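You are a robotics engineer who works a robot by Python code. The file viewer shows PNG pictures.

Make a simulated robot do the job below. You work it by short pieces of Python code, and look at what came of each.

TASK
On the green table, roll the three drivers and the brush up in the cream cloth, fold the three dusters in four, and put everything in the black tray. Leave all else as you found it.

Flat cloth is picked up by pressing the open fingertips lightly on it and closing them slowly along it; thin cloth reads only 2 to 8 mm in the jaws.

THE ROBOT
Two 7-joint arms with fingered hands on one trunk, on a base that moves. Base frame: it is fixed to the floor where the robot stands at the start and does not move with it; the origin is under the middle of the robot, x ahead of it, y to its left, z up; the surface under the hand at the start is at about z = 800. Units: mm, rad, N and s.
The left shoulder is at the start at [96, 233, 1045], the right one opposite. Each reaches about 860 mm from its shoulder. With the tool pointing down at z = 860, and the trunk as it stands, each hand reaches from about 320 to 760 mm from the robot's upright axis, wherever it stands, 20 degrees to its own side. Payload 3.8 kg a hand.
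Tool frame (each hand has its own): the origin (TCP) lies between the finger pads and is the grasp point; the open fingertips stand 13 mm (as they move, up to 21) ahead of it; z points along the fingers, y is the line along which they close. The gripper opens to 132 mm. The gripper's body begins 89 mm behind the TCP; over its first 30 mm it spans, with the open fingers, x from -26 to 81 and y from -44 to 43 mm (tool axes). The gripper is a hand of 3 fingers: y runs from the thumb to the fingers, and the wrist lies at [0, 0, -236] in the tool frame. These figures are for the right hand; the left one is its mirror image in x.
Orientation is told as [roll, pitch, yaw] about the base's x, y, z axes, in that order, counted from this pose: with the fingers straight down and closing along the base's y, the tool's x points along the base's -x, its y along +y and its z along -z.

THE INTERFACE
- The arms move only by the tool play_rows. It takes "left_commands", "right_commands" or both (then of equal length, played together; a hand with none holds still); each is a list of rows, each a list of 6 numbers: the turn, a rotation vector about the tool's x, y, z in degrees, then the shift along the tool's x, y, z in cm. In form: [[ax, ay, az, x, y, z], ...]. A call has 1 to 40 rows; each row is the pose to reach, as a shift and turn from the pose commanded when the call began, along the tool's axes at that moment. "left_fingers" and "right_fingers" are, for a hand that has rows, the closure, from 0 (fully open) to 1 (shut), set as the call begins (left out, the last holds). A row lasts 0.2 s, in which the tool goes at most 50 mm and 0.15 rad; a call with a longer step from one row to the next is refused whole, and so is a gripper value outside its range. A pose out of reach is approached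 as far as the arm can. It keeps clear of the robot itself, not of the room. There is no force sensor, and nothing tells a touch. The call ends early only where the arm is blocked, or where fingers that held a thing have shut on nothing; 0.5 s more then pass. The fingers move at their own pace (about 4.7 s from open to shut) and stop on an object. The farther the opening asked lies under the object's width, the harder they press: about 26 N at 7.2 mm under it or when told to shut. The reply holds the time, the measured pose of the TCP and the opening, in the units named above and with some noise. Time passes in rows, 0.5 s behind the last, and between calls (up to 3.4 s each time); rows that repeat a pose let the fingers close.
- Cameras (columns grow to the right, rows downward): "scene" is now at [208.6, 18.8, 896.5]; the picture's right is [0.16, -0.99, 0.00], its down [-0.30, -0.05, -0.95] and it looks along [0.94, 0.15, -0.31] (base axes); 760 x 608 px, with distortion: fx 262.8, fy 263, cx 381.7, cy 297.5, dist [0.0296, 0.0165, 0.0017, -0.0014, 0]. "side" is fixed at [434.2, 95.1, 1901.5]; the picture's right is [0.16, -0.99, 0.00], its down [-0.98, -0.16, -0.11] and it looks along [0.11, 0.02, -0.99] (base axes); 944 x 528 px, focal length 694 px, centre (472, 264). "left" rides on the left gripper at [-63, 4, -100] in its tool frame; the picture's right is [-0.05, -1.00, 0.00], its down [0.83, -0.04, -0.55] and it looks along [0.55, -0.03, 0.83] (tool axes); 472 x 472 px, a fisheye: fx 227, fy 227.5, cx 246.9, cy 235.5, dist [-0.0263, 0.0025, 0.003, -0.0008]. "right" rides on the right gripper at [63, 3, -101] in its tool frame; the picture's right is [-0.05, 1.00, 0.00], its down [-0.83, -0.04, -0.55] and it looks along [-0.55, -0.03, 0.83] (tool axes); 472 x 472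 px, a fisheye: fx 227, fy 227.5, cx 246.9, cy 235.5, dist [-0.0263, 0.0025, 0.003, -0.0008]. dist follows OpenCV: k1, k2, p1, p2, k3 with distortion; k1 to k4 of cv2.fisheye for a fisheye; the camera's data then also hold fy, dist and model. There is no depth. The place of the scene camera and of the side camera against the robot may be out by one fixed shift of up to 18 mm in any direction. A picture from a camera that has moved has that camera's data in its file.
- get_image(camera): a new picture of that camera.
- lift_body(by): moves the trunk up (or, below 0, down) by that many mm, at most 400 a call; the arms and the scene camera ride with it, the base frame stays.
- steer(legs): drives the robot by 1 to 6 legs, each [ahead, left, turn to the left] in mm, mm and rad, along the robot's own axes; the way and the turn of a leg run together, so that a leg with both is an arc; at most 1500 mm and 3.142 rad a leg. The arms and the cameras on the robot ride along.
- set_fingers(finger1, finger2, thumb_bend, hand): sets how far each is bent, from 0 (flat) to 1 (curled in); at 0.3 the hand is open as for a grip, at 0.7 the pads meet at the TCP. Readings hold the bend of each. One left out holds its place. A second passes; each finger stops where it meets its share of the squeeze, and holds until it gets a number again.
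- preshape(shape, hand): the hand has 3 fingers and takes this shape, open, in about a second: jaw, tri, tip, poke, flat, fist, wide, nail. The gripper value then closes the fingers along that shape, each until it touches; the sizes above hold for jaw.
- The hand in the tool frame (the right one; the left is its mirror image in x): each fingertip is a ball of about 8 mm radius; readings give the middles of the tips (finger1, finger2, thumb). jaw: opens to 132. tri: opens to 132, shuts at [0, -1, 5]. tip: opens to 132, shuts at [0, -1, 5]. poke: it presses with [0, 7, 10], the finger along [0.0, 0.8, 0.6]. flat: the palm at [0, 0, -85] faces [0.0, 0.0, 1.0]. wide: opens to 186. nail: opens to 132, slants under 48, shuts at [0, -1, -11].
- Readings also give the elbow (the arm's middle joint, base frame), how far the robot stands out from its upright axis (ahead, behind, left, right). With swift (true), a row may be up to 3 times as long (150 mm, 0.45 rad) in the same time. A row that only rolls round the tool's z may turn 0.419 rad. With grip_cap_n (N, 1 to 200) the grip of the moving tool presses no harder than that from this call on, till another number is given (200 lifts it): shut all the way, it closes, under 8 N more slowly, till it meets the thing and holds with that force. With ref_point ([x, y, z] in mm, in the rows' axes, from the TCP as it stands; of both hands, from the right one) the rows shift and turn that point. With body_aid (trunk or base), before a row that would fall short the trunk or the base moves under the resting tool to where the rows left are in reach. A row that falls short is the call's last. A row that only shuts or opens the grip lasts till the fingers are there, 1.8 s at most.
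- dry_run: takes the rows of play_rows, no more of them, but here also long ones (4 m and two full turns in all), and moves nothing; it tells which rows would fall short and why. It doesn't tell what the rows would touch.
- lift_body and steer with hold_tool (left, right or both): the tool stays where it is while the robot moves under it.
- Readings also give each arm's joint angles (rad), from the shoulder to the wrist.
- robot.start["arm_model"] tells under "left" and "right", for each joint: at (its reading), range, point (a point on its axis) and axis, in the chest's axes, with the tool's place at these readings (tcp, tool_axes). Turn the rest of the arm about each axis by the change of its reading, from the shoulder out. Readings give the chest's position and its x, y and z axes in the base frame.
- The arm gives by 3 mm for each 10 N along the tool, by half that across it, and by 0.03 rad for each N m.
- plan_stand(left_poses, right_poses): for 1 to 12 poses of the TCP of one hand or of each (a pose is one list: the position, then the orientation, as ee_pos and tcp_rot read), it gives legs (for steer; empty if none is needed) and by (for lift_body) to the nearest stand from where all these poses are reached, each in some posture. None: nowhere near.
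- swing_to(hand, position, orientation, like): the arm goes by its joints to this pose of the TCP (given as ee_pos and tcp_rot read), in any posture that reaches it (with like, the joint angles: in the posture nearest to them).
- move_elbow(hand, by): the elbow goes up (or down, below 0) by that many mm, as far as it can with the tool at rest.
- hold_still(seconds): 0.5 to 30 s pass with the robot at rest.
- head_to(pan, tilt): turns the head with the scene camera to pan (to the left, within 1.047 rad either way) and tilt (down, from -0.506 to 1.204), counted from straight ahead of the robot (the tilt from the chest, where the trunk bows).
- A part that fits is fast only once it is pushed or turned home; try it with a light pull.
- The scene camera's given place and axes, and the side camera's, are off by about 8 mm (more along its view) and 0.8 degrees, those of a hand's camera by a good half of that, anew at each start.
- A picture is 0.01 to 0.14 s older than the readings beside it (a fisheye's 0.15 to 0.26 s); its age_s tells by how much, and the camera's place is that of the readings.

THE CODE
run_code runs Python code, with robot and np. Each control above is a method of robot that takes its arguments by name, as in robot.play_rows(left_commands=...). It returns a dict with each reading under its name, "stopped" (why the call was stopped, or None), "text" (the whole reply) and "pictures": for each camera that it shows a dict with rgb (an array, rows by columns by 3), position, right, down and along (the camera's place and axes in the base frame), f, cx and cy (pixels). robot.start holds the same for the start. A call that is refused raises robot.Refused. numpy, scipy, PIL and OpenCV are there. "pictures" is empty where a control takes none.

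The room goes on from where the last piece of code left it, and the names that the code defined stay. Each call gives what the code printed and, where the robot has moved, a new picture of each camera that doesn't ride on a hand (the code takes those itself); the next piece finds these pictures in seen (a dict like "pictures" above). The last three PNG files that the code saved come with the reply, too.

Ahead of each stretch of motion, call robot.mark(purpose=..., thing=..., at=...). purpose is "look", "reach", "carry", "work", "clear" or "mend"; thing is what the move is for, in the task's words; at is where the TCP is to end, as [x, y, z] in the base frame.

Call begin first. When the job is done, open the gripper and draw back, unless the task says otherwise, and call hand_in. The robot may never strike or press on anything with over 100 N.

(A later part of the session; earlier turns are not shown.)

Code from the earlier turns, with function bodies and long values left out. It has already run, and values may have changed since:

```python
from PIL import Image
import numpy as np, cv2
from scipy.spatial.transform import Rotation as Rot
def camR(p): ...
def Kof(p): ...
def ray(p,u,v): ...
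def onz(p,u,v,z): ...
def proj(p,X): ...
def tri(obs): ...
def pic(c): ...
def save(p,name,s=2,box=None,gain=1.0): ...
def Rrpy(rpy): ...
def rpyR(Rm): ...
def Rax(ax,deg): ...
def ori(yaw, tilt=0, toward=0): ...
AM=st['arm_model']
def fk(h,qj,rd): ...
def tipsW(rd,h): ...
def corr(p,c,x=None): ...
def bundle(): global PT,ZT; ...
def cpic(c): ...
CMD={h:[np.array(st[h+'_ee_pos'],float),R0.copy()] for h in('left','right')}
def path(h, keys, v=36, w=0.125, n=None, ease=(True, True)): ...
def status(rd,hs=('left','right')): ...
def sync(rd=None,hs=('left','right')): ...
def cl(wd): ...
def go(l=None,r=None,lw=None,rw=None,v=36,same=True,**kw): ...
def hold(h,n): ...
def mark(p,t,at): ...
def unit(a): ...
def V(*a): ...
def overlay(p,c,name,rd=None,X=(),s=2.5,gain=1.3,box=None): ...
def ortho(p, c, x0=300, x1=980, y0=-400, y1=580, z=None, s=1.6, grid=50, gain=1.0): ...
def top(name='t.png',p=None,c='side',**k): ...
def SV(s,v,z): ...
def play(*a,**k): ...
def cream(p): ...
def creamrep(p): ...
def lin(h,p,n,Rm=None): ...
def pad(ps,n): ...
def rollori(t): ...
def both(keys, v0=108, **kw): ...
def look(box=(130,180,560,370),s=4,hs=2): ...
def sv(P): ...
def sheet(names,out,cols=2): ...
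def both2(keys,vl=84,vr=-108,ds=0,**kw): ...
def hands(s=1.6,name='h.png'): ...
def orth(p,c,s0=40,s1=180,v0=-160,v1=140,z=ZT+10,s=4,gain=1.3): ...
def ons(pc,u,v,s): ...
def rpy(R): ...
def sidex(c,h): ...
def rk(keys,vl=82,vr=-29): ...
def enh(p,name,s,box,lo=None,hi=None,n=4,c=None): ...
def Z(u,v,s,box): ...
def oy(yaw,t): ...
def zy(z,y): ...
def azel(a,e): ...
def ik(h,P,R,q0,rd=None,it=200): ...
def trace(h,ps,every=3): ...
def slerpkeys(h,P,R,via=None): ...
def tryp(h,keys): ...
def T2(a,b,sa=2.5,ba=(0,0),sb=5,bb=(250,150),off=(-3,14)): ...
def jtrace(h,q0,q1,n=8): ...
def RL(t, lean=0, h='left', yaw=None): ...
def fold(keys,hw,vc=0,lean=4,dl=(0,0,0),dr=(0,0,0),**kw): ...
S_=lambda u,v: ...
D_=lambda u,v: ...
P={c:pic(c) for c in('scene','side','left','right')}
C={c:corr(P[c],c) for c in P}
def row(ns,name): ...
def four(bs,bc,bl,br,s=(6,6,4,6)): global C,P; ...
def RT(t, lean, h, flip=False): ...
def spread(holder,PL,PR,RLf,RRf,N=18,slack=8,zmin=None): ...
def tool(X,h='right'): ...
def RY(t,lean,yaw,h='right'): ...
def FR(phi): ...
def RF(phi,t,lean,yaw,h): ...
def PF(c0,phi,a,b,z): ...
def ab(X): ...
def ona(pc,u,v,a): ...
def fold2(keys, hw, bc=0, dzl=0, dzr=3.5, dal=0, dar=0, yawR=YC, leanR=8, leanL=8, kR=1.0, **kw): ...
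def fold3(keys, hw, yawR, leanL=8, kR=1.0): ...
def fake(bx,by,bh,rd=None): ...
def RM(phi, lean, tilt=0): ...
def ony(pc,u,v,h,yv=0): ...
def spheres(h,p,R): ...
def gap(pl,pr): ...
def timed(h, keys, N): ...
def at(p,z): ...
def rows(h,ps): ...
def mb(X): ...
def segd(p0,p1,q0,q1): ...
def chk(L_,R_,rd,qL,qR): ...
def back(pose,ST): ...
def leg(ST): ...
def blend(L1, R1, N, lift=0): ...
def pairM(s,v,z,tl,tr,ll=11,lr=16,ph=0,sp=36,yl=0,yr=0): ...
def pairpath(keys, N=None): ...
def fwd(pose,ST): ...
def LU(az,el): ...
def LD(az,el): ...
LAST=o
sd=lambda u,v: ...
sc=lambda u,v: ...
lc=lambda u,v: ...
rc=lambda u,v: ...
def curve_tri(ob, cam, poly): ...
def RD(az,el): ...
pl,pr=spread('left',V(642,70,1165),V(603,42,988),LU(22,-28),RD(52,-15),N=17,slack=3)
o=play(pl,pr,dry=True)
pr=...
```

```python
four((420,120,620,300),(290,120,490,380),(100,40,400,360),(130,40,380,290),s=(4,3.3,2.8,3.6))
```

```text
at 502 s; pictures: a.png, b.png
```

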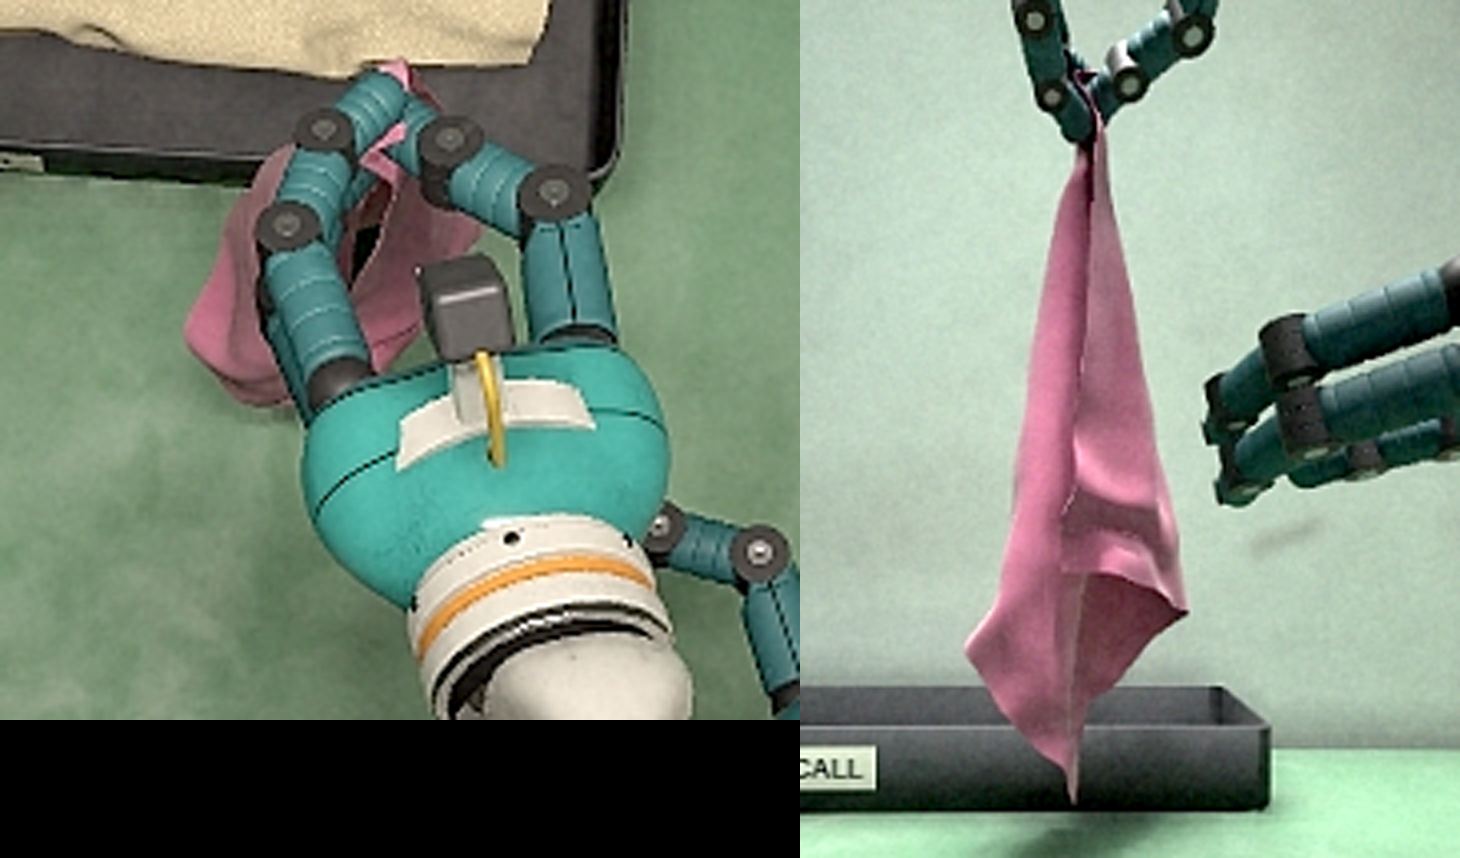

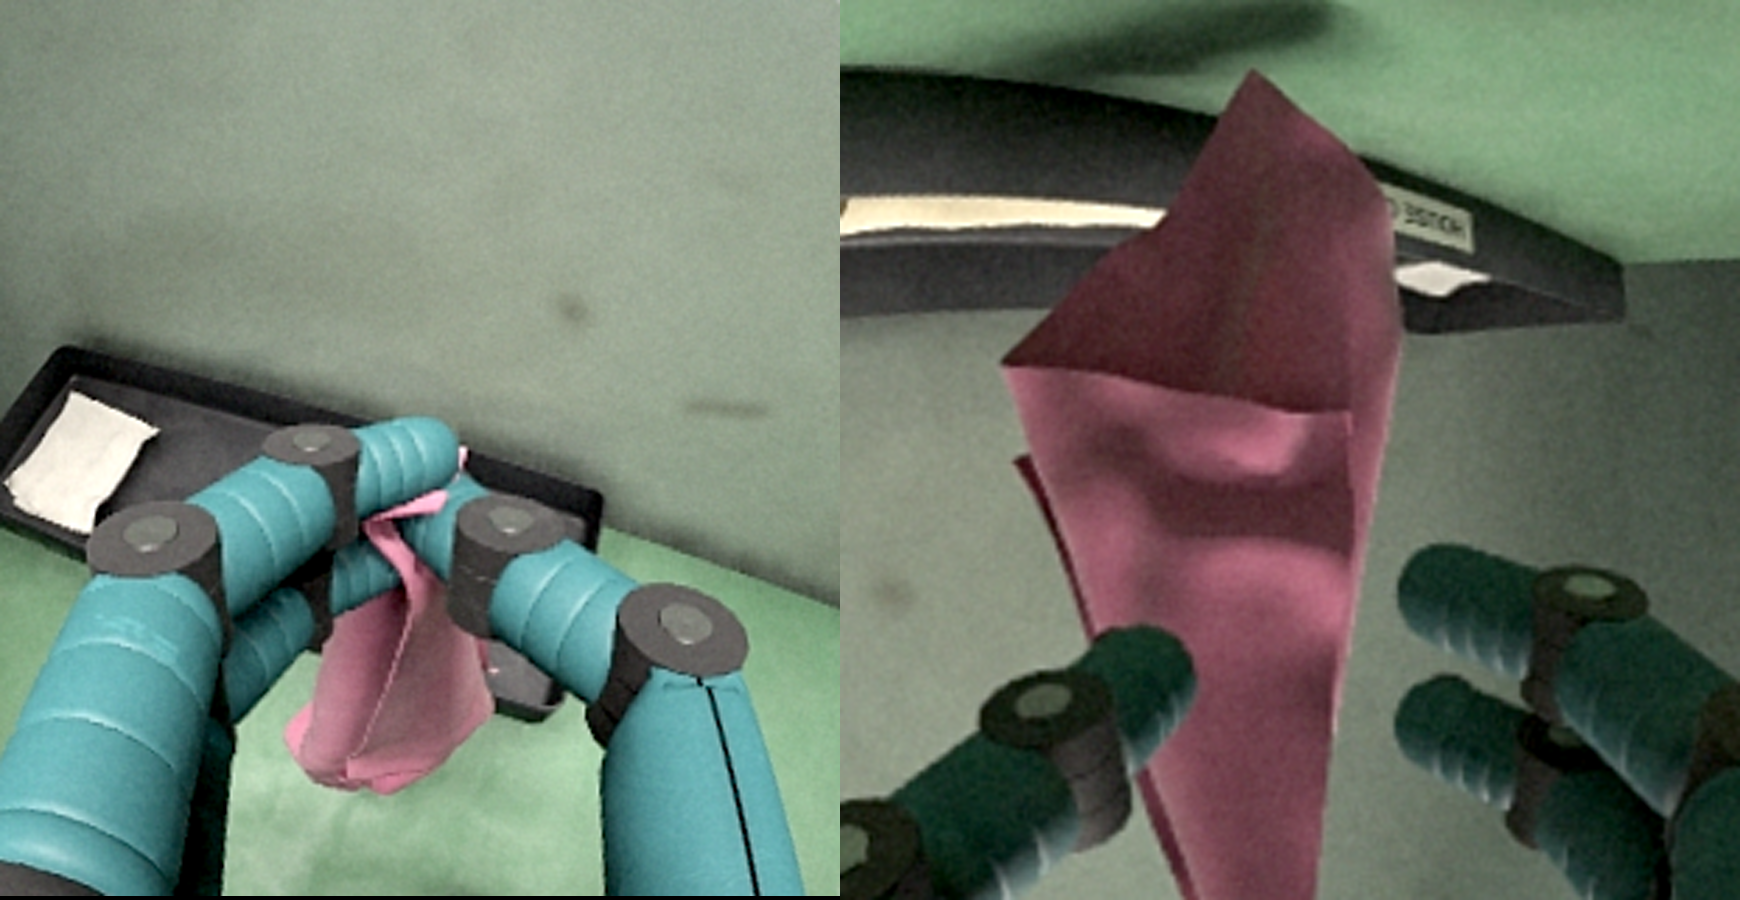

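```python
p0,R0_=CMD['left'];R1=R0_@Rax([0,0,1],42);print(np.round(R1,2))
pl=path('left',[(p0+V(0,0,5),R1,30)]);trace('left',pl,3)
assert R1[2,1]>0.3
o=play(pl,None,dry=True)
if 'every row' in o['text']:
    mark('work','pink duster',p0);play(pl,None)
```

```text
[[-0.6  0.   0.8]
 [ 0.5  0.8  0.3]
 [-0.7  0.6 -0.5]]
2 [2.81, 0.66, -1.64, 1.5, -1.91, 1.63, -0.24] 0.0 elbow [ 338.  270. 1268.] wrist [ 449.   -8. 1278.]
5 [2.84, 0.65, -1.68, 1.5, -1.88, 1.6, -0.61] 0.0 elbow [ 333.  268. 1274.] wrist [ 449.   -8. 1281.]
6 [2.84, 0.65, -1.68, 1.5, -1.88, 1.6, -0.66] 0.0 elbow [ 333.  267. 1274.] wrist [ 449.   -8. 1281.]
every row is in reach
left fingertips at the last pose, as now bent (base frame): [[652.0, 66.0, 1176.0], [641.0, 83.0, 1162.0], [646.0, 68.0, 1165.0]]
left [641.9, 69.8, 1170.2] err [-0.1 -0.2  0.2] [ 0.  -0.1 -0.2] w 0.0 tips [[-12.3, -1.5, 4.0], [11.8, 4.2, 6.0], [-0.1, -5.8, 4.0]] q [2.81, 0.66, -1.63, 1.5, -1.92, 1.63, -0.68]
at 508 s; pictures: scene, side
```

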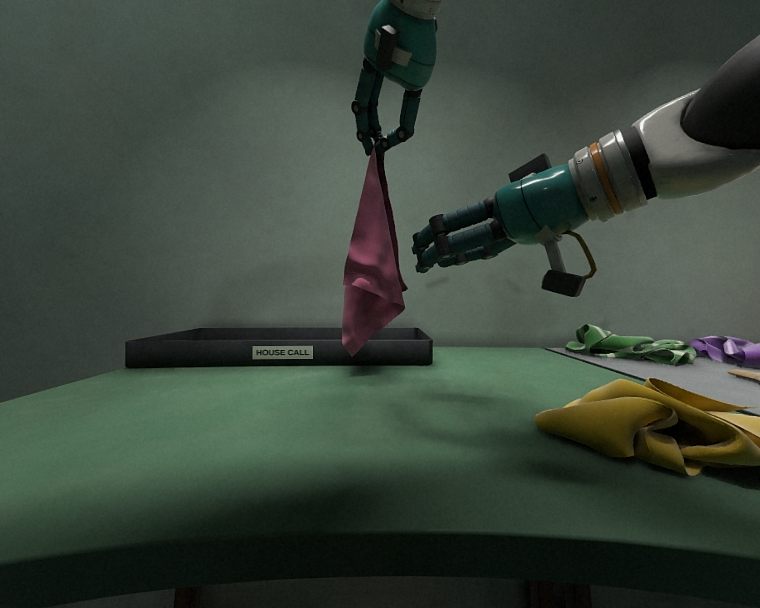

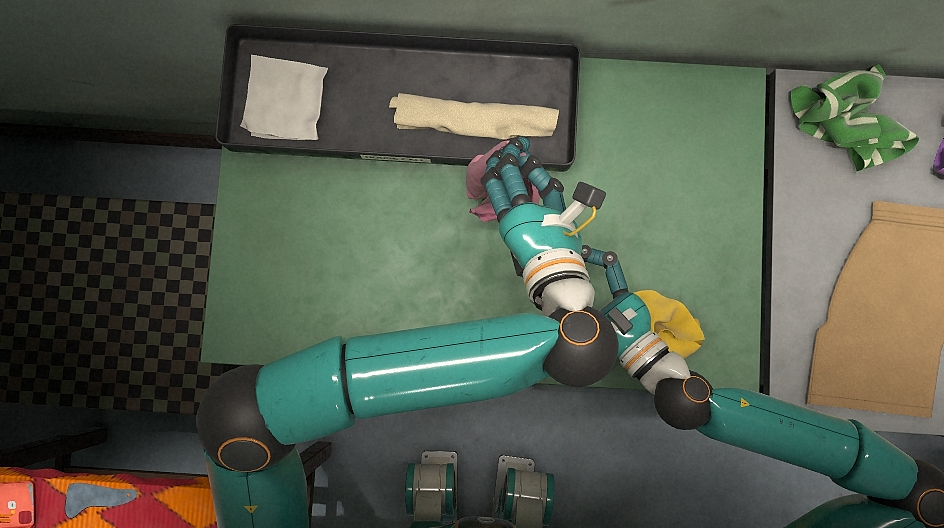

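```python
four((420,120,620,300),(290,120,490,380),(100,100,400,400),(130,40,380,290),s=(4,3.3,2.8,3.6))
```

```text
at 512 s; pictures: a.png, b.png
```

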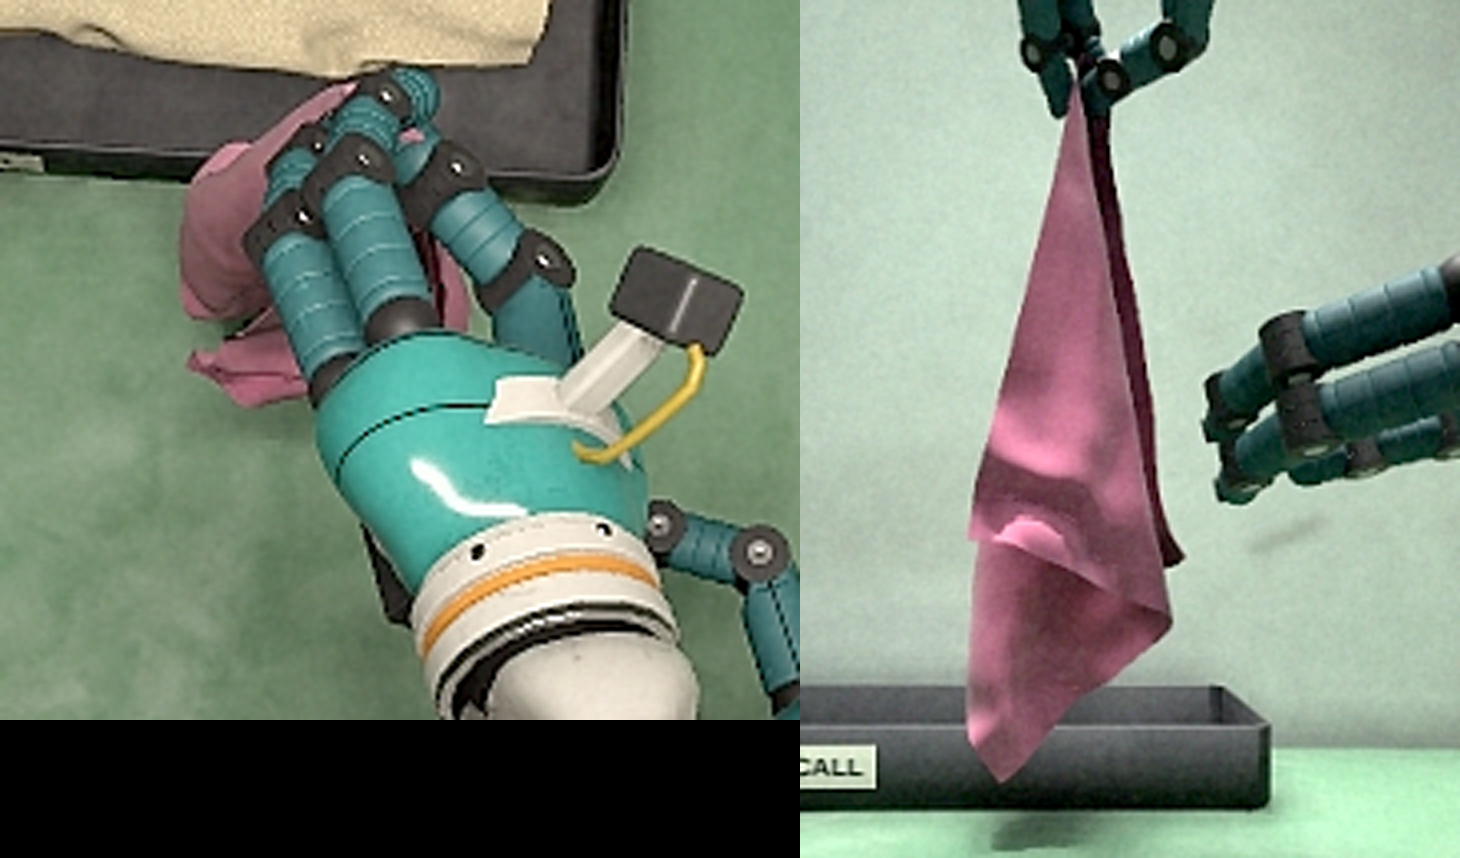

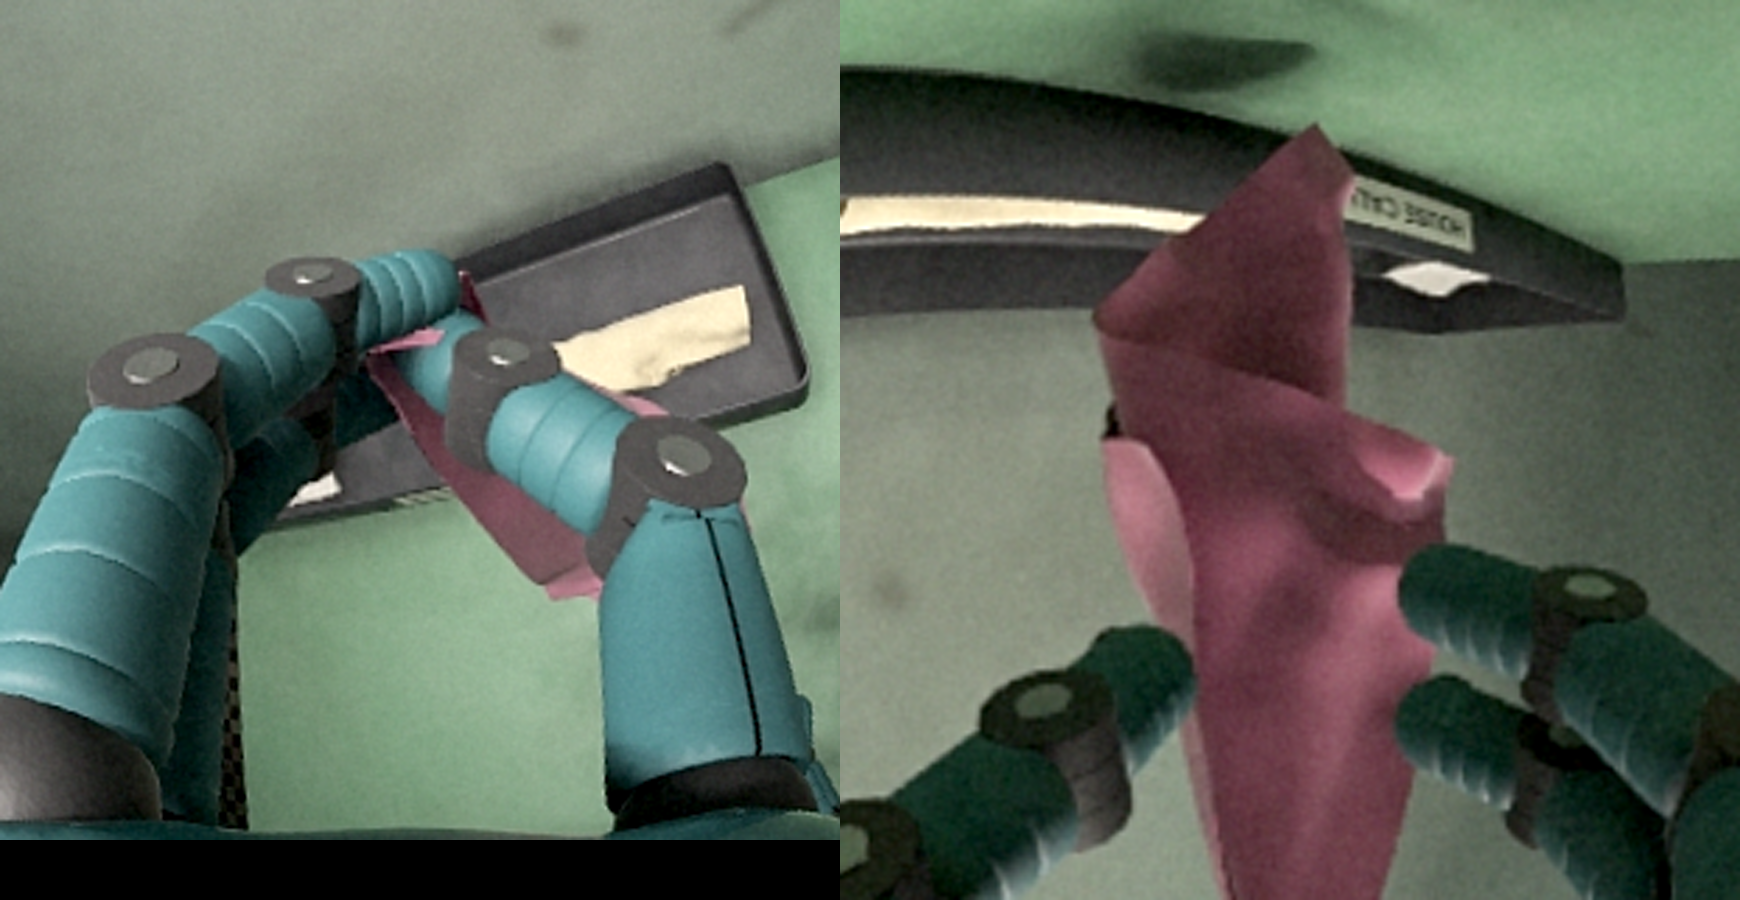

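```python
enh(P['right'],'a.png',10,(175,110,265,230),c='right',n=8)
enh(P['scene'],'b.png',12,(370,235,430,325),c='scene',n=8,lo=10,hi=130)
enh(P['left'],'c.png',8,(280,180,400,330),c='left',n=8)
sc=lambda u,v:(C['scene'],*Z(u-800,v,3.3,(290,120)));rc=lambda u,v:(C['right'],*Z(u-840,v,3.6,(130,40)))
for s_ in((1185,558),(1165,566),(1172,620)):
    for r_ in((1103,440),(1148,448),(1110,405),(1095,322)):
        X,r=tri([sc(*s_),rc(*r_)])
        if r[0]<6:print(s_,r_,np.round(X),round(r[0],1),'left px',np.round(proj(C['left'],X)[0]),'side',np.round(proj(C['side'],X)[0]))
```

```text
(1185, 558) (1103, 440) [655.  26. 947.] 2.8 left px [366. 269.] side [542. 192.]
(1185, 558) (1148, 448) [638.  26. 948.] 1.1 left px [367. 281.] side [540. 203.]
(1165, 566) (1103, 440) [669.  36. 945.] 1.1 left px [358. 260.] side [536. 181.]
(1165, 566) (1148, 448) [650.  36. 946.] 0.7 left px [359. 274.] side [534. 194.]
(1165, 566) (1110, 405) [663.  35. 940.] 5.7 left px [359. 265.] side [536. 186.]
(1172, 620) (1095, 322) [663.  31. 916.] 3.5 left px [363. 268.] side [536. 190.]
at 512 s; pictures: a.png, b.png, c.png
```

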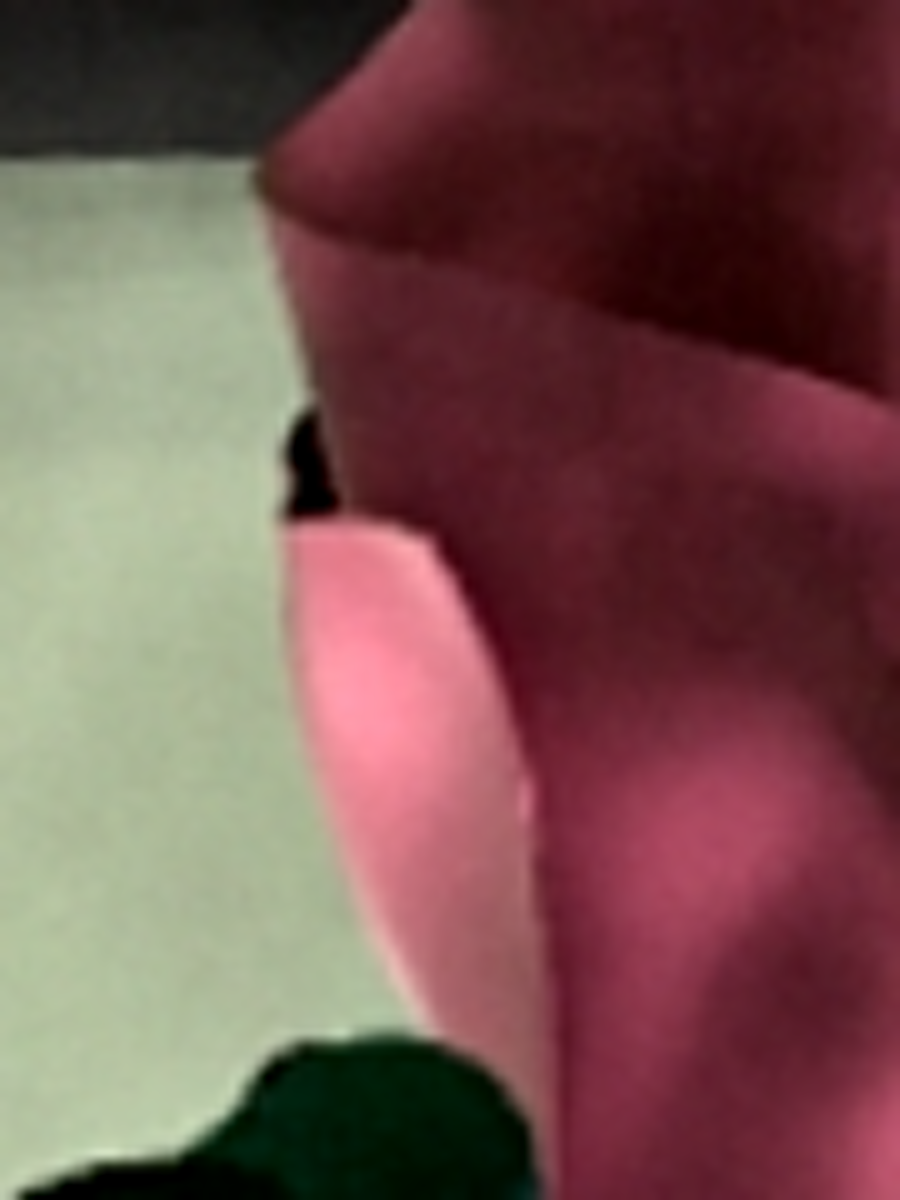

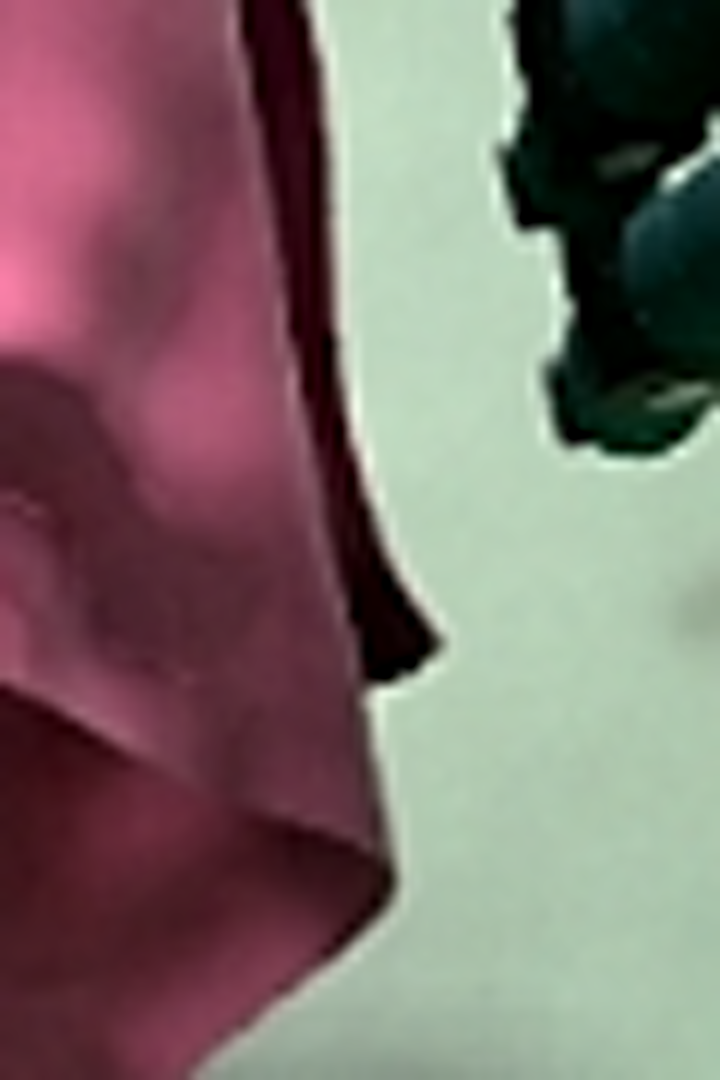

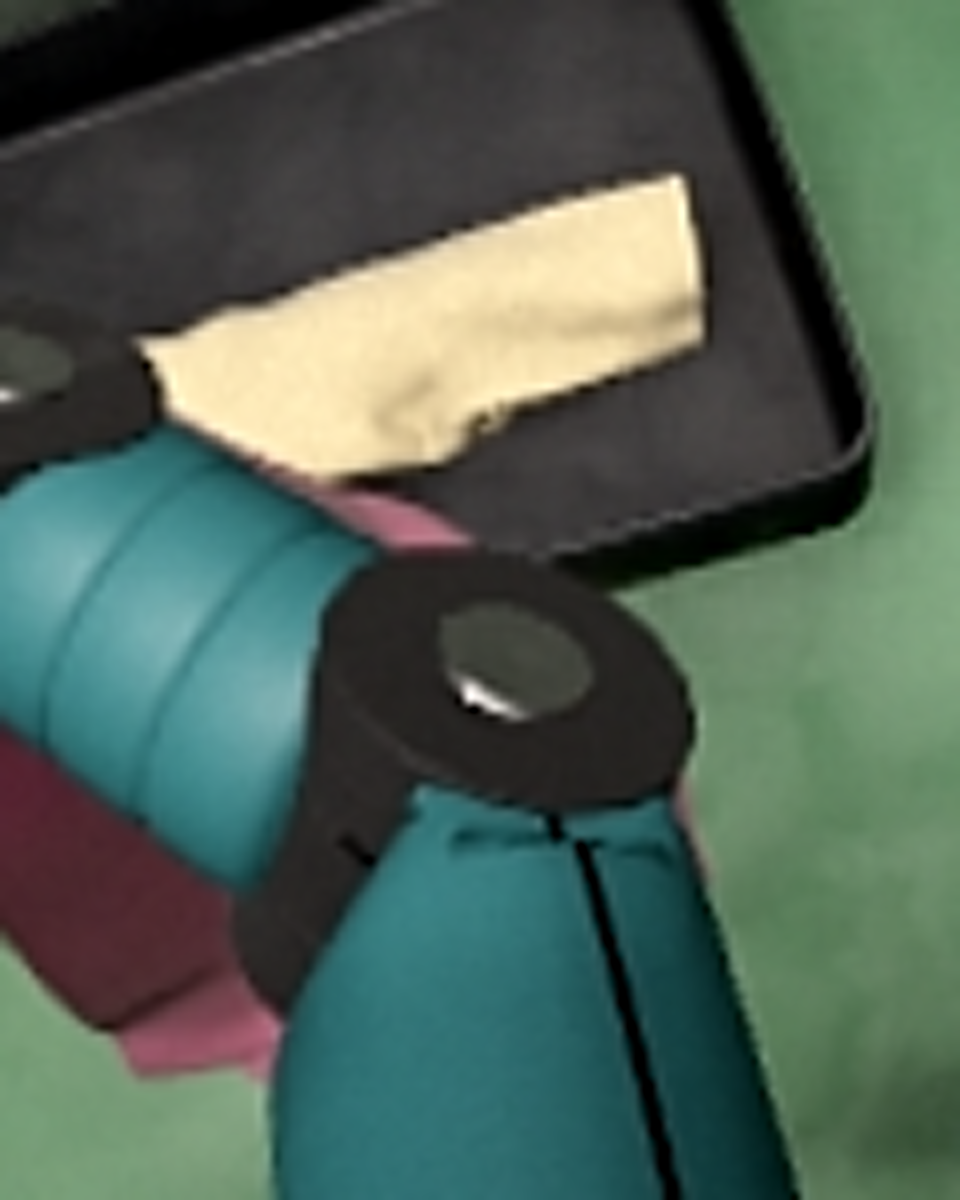

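```python
P={c:pic(c) for c in('scene','side','left','right')};C={c:corr(P[c],c) for c in P}
Image.fromarray(P['side']['rgb']).resize((1416,792),Image.BICUBIC).save('a.png')
overlay(P['scene'],'scene','b.png',s=3,box=(250,80,560,420))
hands(2)
status(LAST)
```

```text
left [641.9, 69.8, 1170.2] err [-0.1 -0.2  0.2] [ 0.  -0.1 -0.2] w 0.0 tips [[-12.3, -1.5, 4.0], [11.8, 4.2, 6.0], [-0.1, -5.8, 4.0]] q [2.81, 0.66, -1.63, 1.5, -1.92, 1.63, -0.68]
right [562.7, -8.3, 983.8] err [-0.4  0.7  0.1] [-0.2 -0.   0.2] w 30.4 tips [[12.3, 21.5, 5.1], [-12.0, 22.7, 5.5], [0.6, -24.2, 4.1]] q [1.48, 1.46, -0.83, 2.43, 0.54, -0.65, -0.43]
at 512 s; pictures: a.png, b.png, h.png
```

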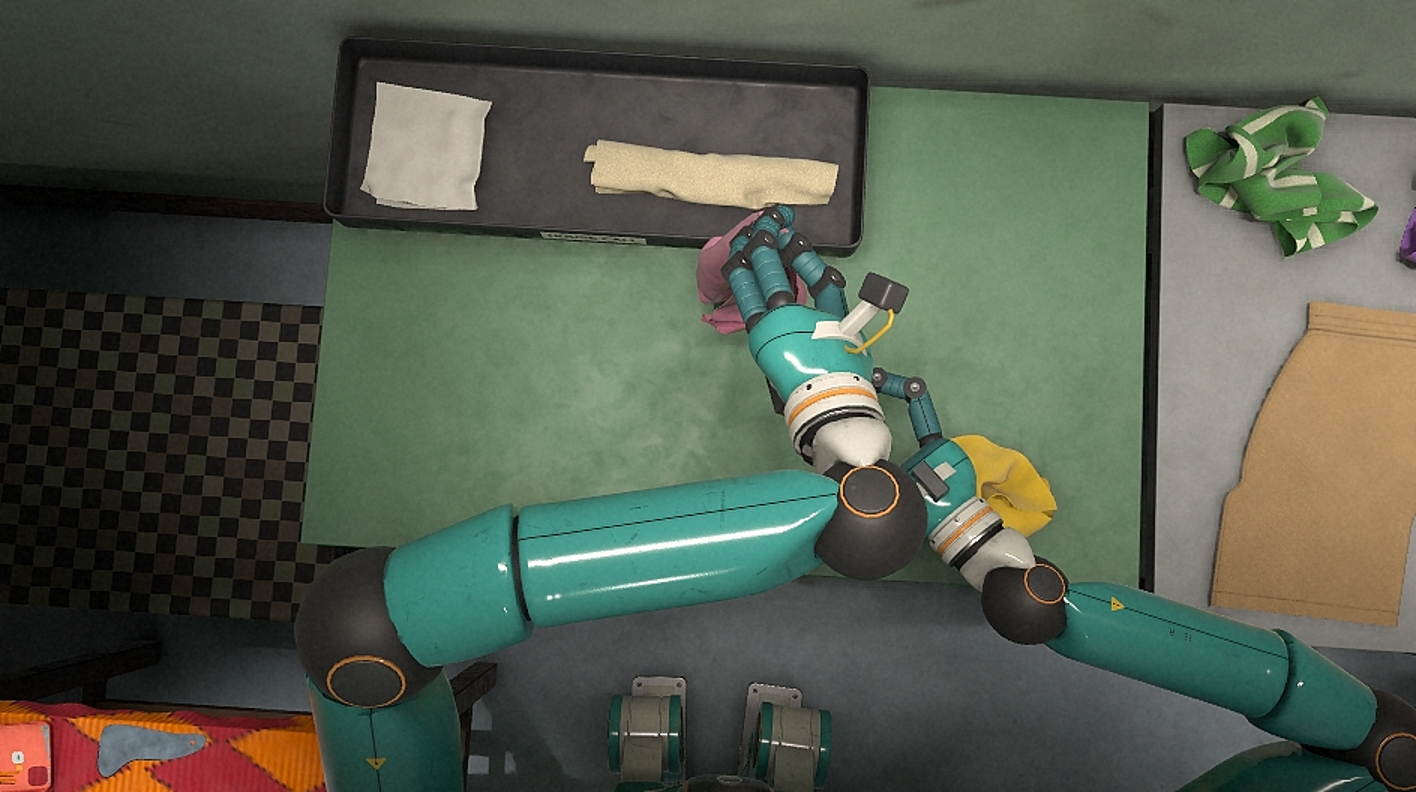

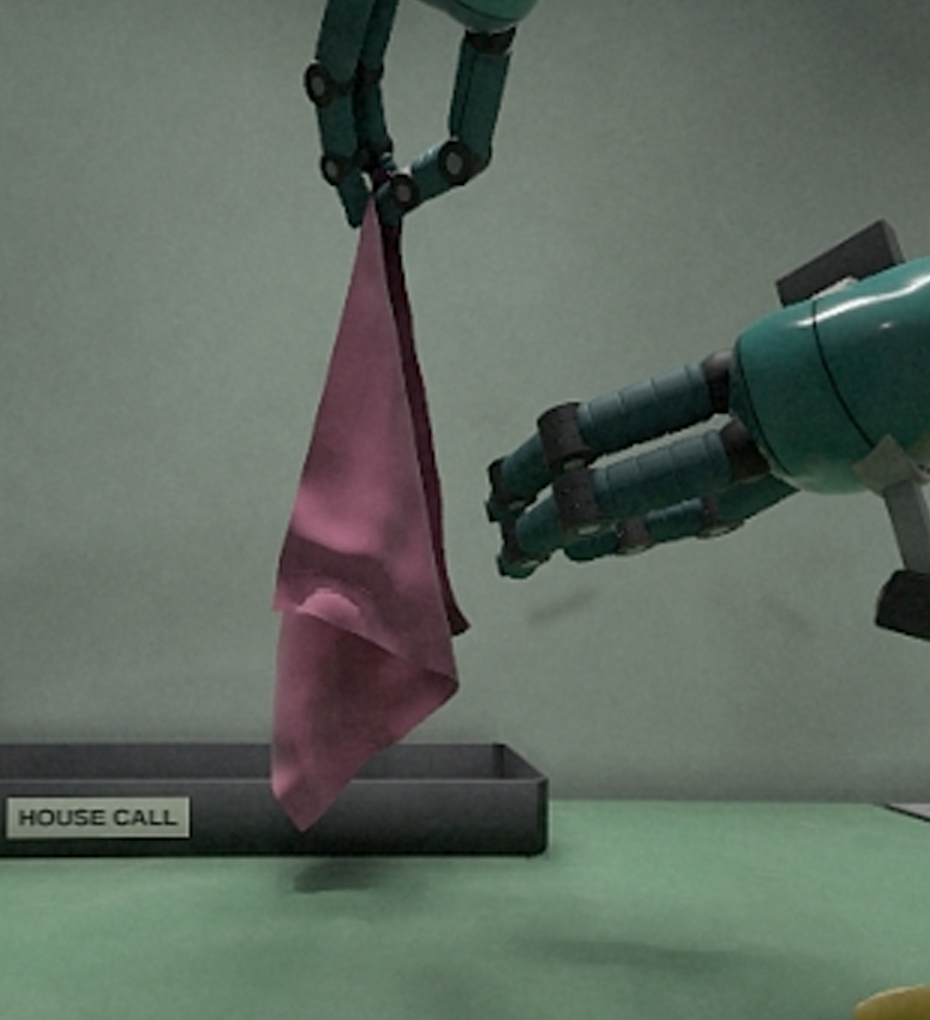

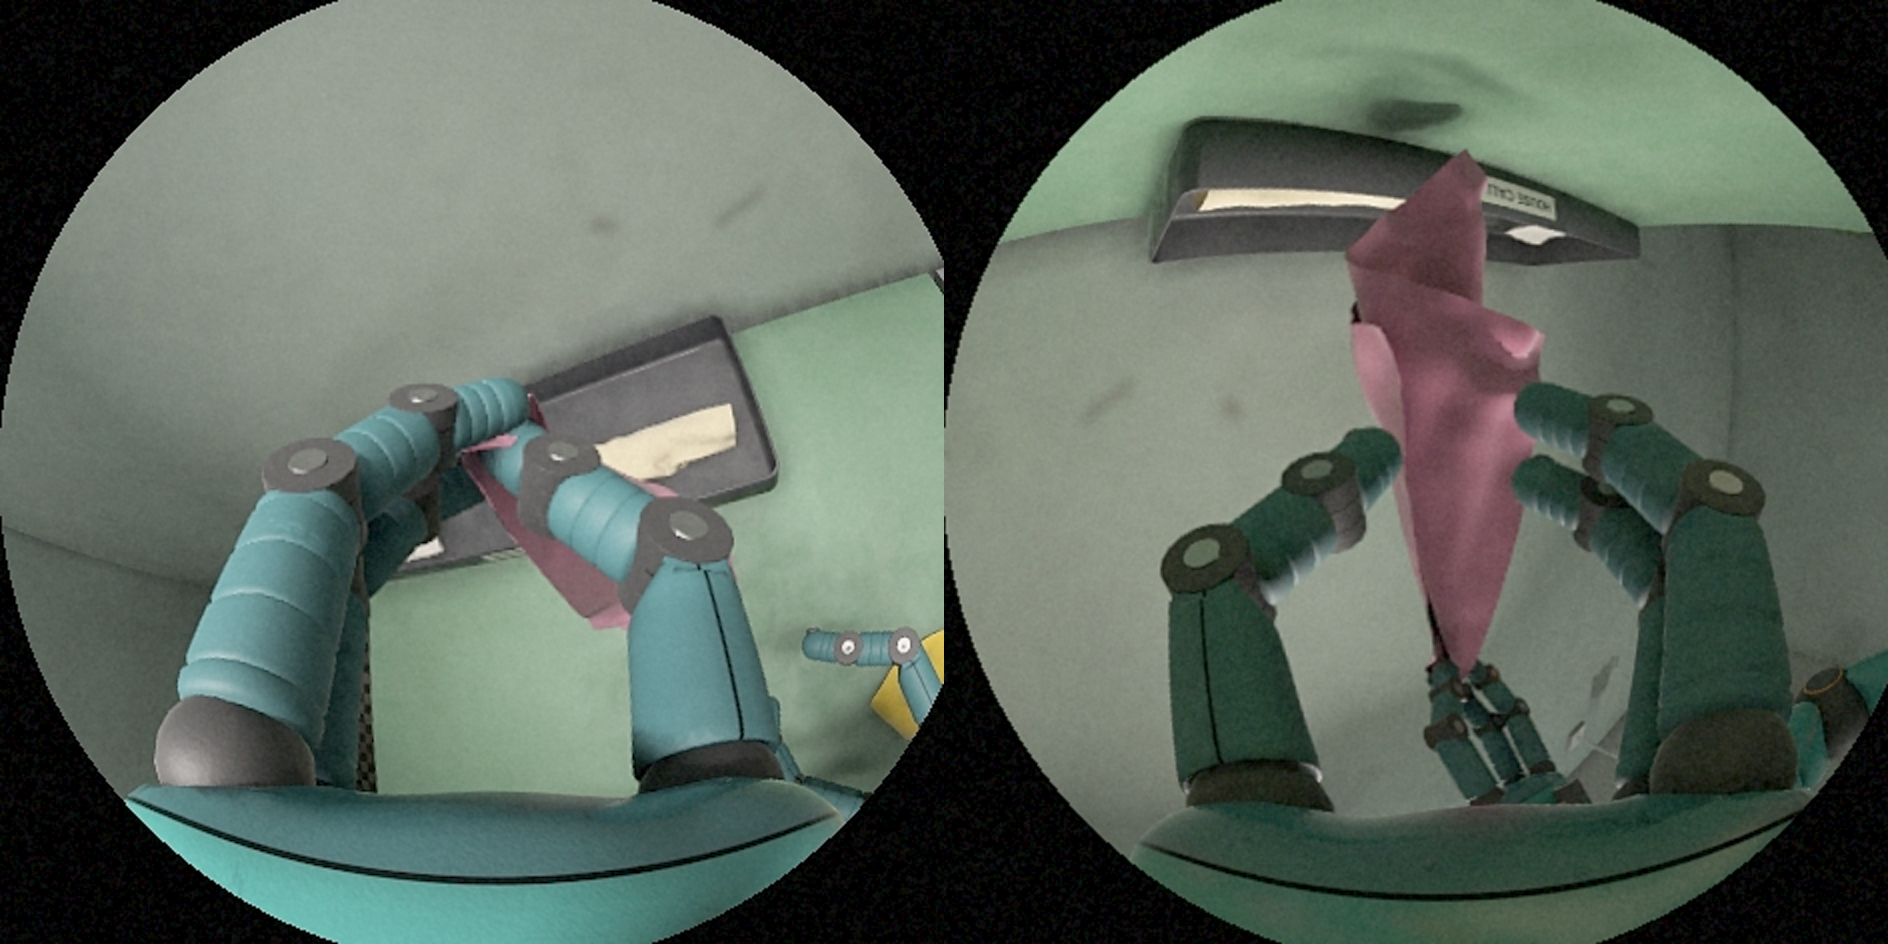

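```python
enh(P['right'],'a.png',8,(185,110,310,235),n=6,c='right')
enh(P['scene'],'b.png',9,(330,230,430,330),n=6,c='scene')
enh(P['side'],'c.png',9,(455,125,565,235),n=6,c='side')
print({c:np.round(C[c]['position']) for c in C})
```

```text
{'scene': array([230.,  29., 938.]), 'side': array([ 438.,   92., 1898.]), 'left': array([ 594.,   10., 1259.]), 'right': array([488., -95., 948.])}
at 512 s; pictures: a.png, b.png, c.png
```

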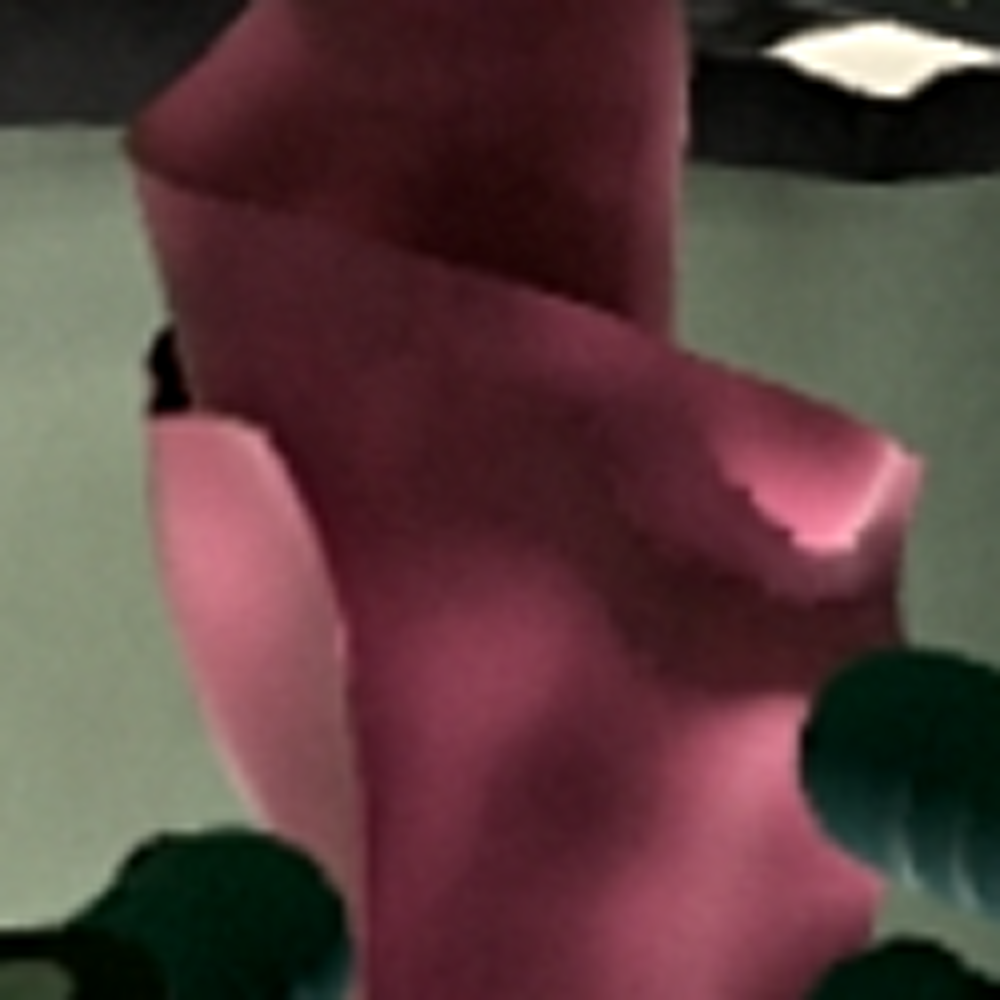

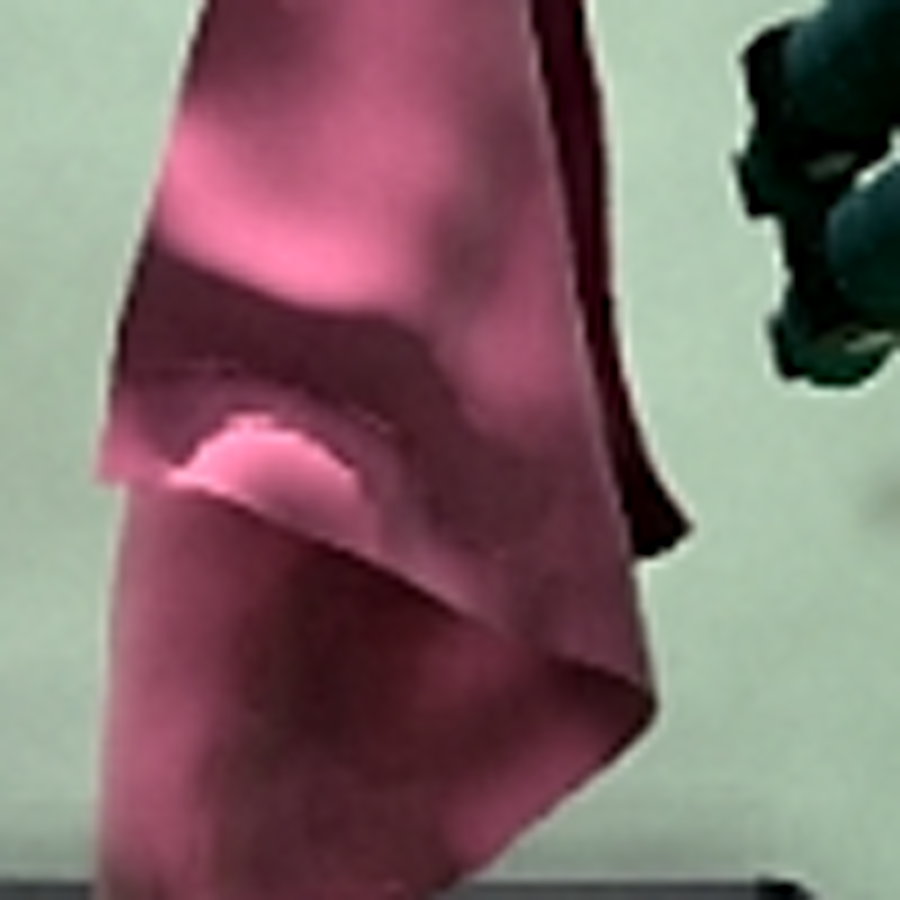

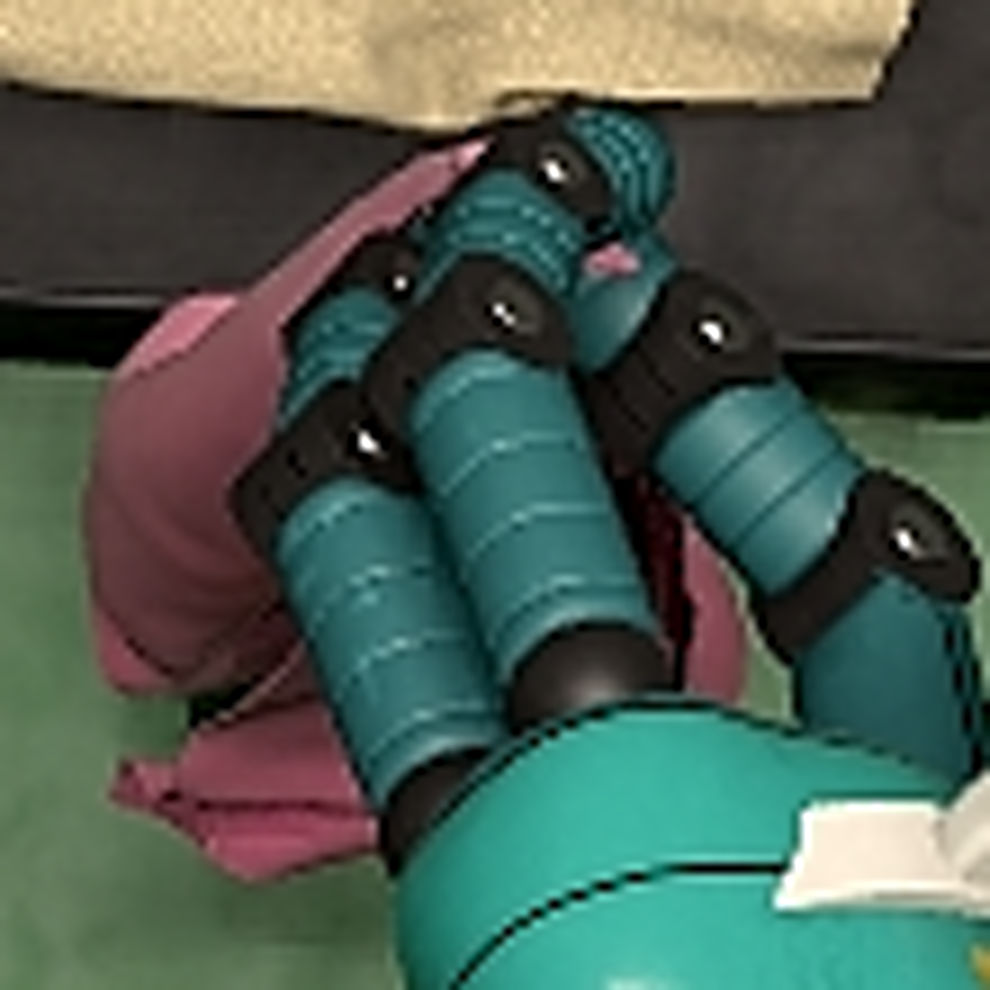

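```python
bR=(185,110,310,235);bS=(330,230,430,330)
camS=lambda u,v:(C['scene'],*Z(u,v,9,bS))
poly=[(583,0),(603,130),(612,260),(632,380),(660,470),(692,528)]
for uv in [(268,430),(300,480),(325,540),(345,630),(358,760),(368,900)]:
    print(uv,curve_tri((C['right'],*Z(*uv,8,bR)),camS,poly))
print('bottom');poly=[(692,528),(665,550),(635,560)]
for uv in [(268,430),(230,418),(190,414),(150,418)]:
    print(uv,curve_tri((C['right'],*Z(*uv,8,bR)),camS,poly))
print('near sheet lower edge');poly=[(660,705),(640,680),(540,655),(380,560),(175,487),(98,478)]
for uv in [(125,150),(200,195),(340,225),(480,272),(640,325),(800,400),(890,440)]:
    print(uv,curve_tri((C['right'],*Z(*uv,8,bR)),camS,poly))
qR=LAST['right_joint angles']
print(np.round(AM['right']['range'],2).tolist())
for az in (0,10,20,30,40):
  for el in (-15,0,15):
    q,e,pts=ik('right',V(652,30,966),RD(az,el),qR);print(az,el,np.round(q,2).tolist(),round(e,3),np.round(pts[3]))
```

```text
(268, 430) (array([633.9,  25.8, 948.2]), 1.6)
(300, 480) (array([631.1,  27.3, 952.1]), 0.1)
(325, 540) (array([632. ,  30.9, 958.7]), 0.1)
(345, 630) (array([633.4,  34.1, 968.6]), 0.0)
(358, 760) (array([636.7,  37.7, 983.9]), 0.0)
(368, 900) (array([ 639.5,   40.1, 1000.9]), 0.0)
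bottom
(268, 430) (array([639.2,  30.1, 946.5]), 0.0)
(230, 418) (array([652.5,  35.6, 944.8]), 0.0)
(190, 414) (array([660.3,  35.9, 944.3]), 0.5)
(150, 418) (array([668.5,  36. , 944.3]), 0.6)
near sheet lower edge
(125, 150) (array([661.9,  30.6, 915. ]), 3.5)
(200, 195) (array([650.1,  31.3, 919. ]), 0.0)
(340, 225) (array([634.1,  37.5, 924.7]), 0.0)
(480, 272) (array([630.5,  54.9, 930.1]), 0.1)
(640, 325) (array([616.2,  65. , 936.9]), 0.0)
(800, 400) (array([606.3,  81.4, 945.8]), 0.0)
(890, 440) (array([602.3,  94.6, 950.6]), 0.1)
[[-1.15, 2.97], [-0.4, 2.57], [-2.57, 2.57], [0.03, 2.51], [-2.86, 2.86], [-2.01, 2.01], [-3.0, 3.0]]
0 -15 [1.73, 0.7, -1.03, 2.06, 0.07, -1.82, -0.18] 0.0 [ 453. -260.  962.]
0 0 [1.56, 0.64, -1.04, 2.05, -0.38, -1.73, -0.24] 0.0 [ 434. -262.  906.]
0 15 [1.39, 0.58, -1.02, 1.96, -0.8, -1.54, -0.22] 0.0 [ 406. -264.  854.]
10 -15 [1.68, 0.81, -0.99, 2.14, 0.13, -1.62, -0.23] 0.0 [ 444. -301.  962.]
10 0 [1.48, 0.75, -0.98, 2.14, -0.32, -1.5, -0.25] 0.0 [ 422. -303.  901.]
10 15 [1.3, 0.67, -0.93, 2.04, -0.76, -1.3, -0.2] 0.0 [ 389. -300.  844.]
20 -15 [1.62, 0.93, -0.94, 2.18, 0.21, -1.37, -0.29] 0.0 [ 430. -341.  965.]
20 0 [1.41, 0.86, -0.9, 2.18, -0.24, -1.25, -0.27] 0.0 [ 406. -342.  900.]
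20 15 [1.2, 0.74, -0.82, 2.08, -0.71, -1.03, -0.18] 0.0 [ 370. -331.  836.]
30 -15 [1.58, 1.05, -0.91, 2.18, 0.31, -1.1, -0.36] 0.0 [ 413. -376.  974.]
30 0 [1.34, 0.96, -0.82, 2.18, -0.15, -0.97, -0.29] 0.0 [ 390. -375.  906.]
30 15 [1.11, 0.78, -0.69, 2.08, -0.63, -0.74, -0.18] 0.0 [ 351. -354.  829.]
40 -15 [1.57, 1.16, -0.91, 2.14, 0.44, -0.8, -0.47] 0.0 [ 398. -403.  989.]
40 0 [1.3, 1.04, -0.76, 2.13, -0.04, -0.67, -0.33] 0.0 [ 376. -401.  915.]
40 15 [1.04, 0.8, -0.57, 2.03, -0.51, -0.43, -0.23] 0.0 [ 337. -368.  824.]
at 512 s; pictures: none, as the robot has not moved
```

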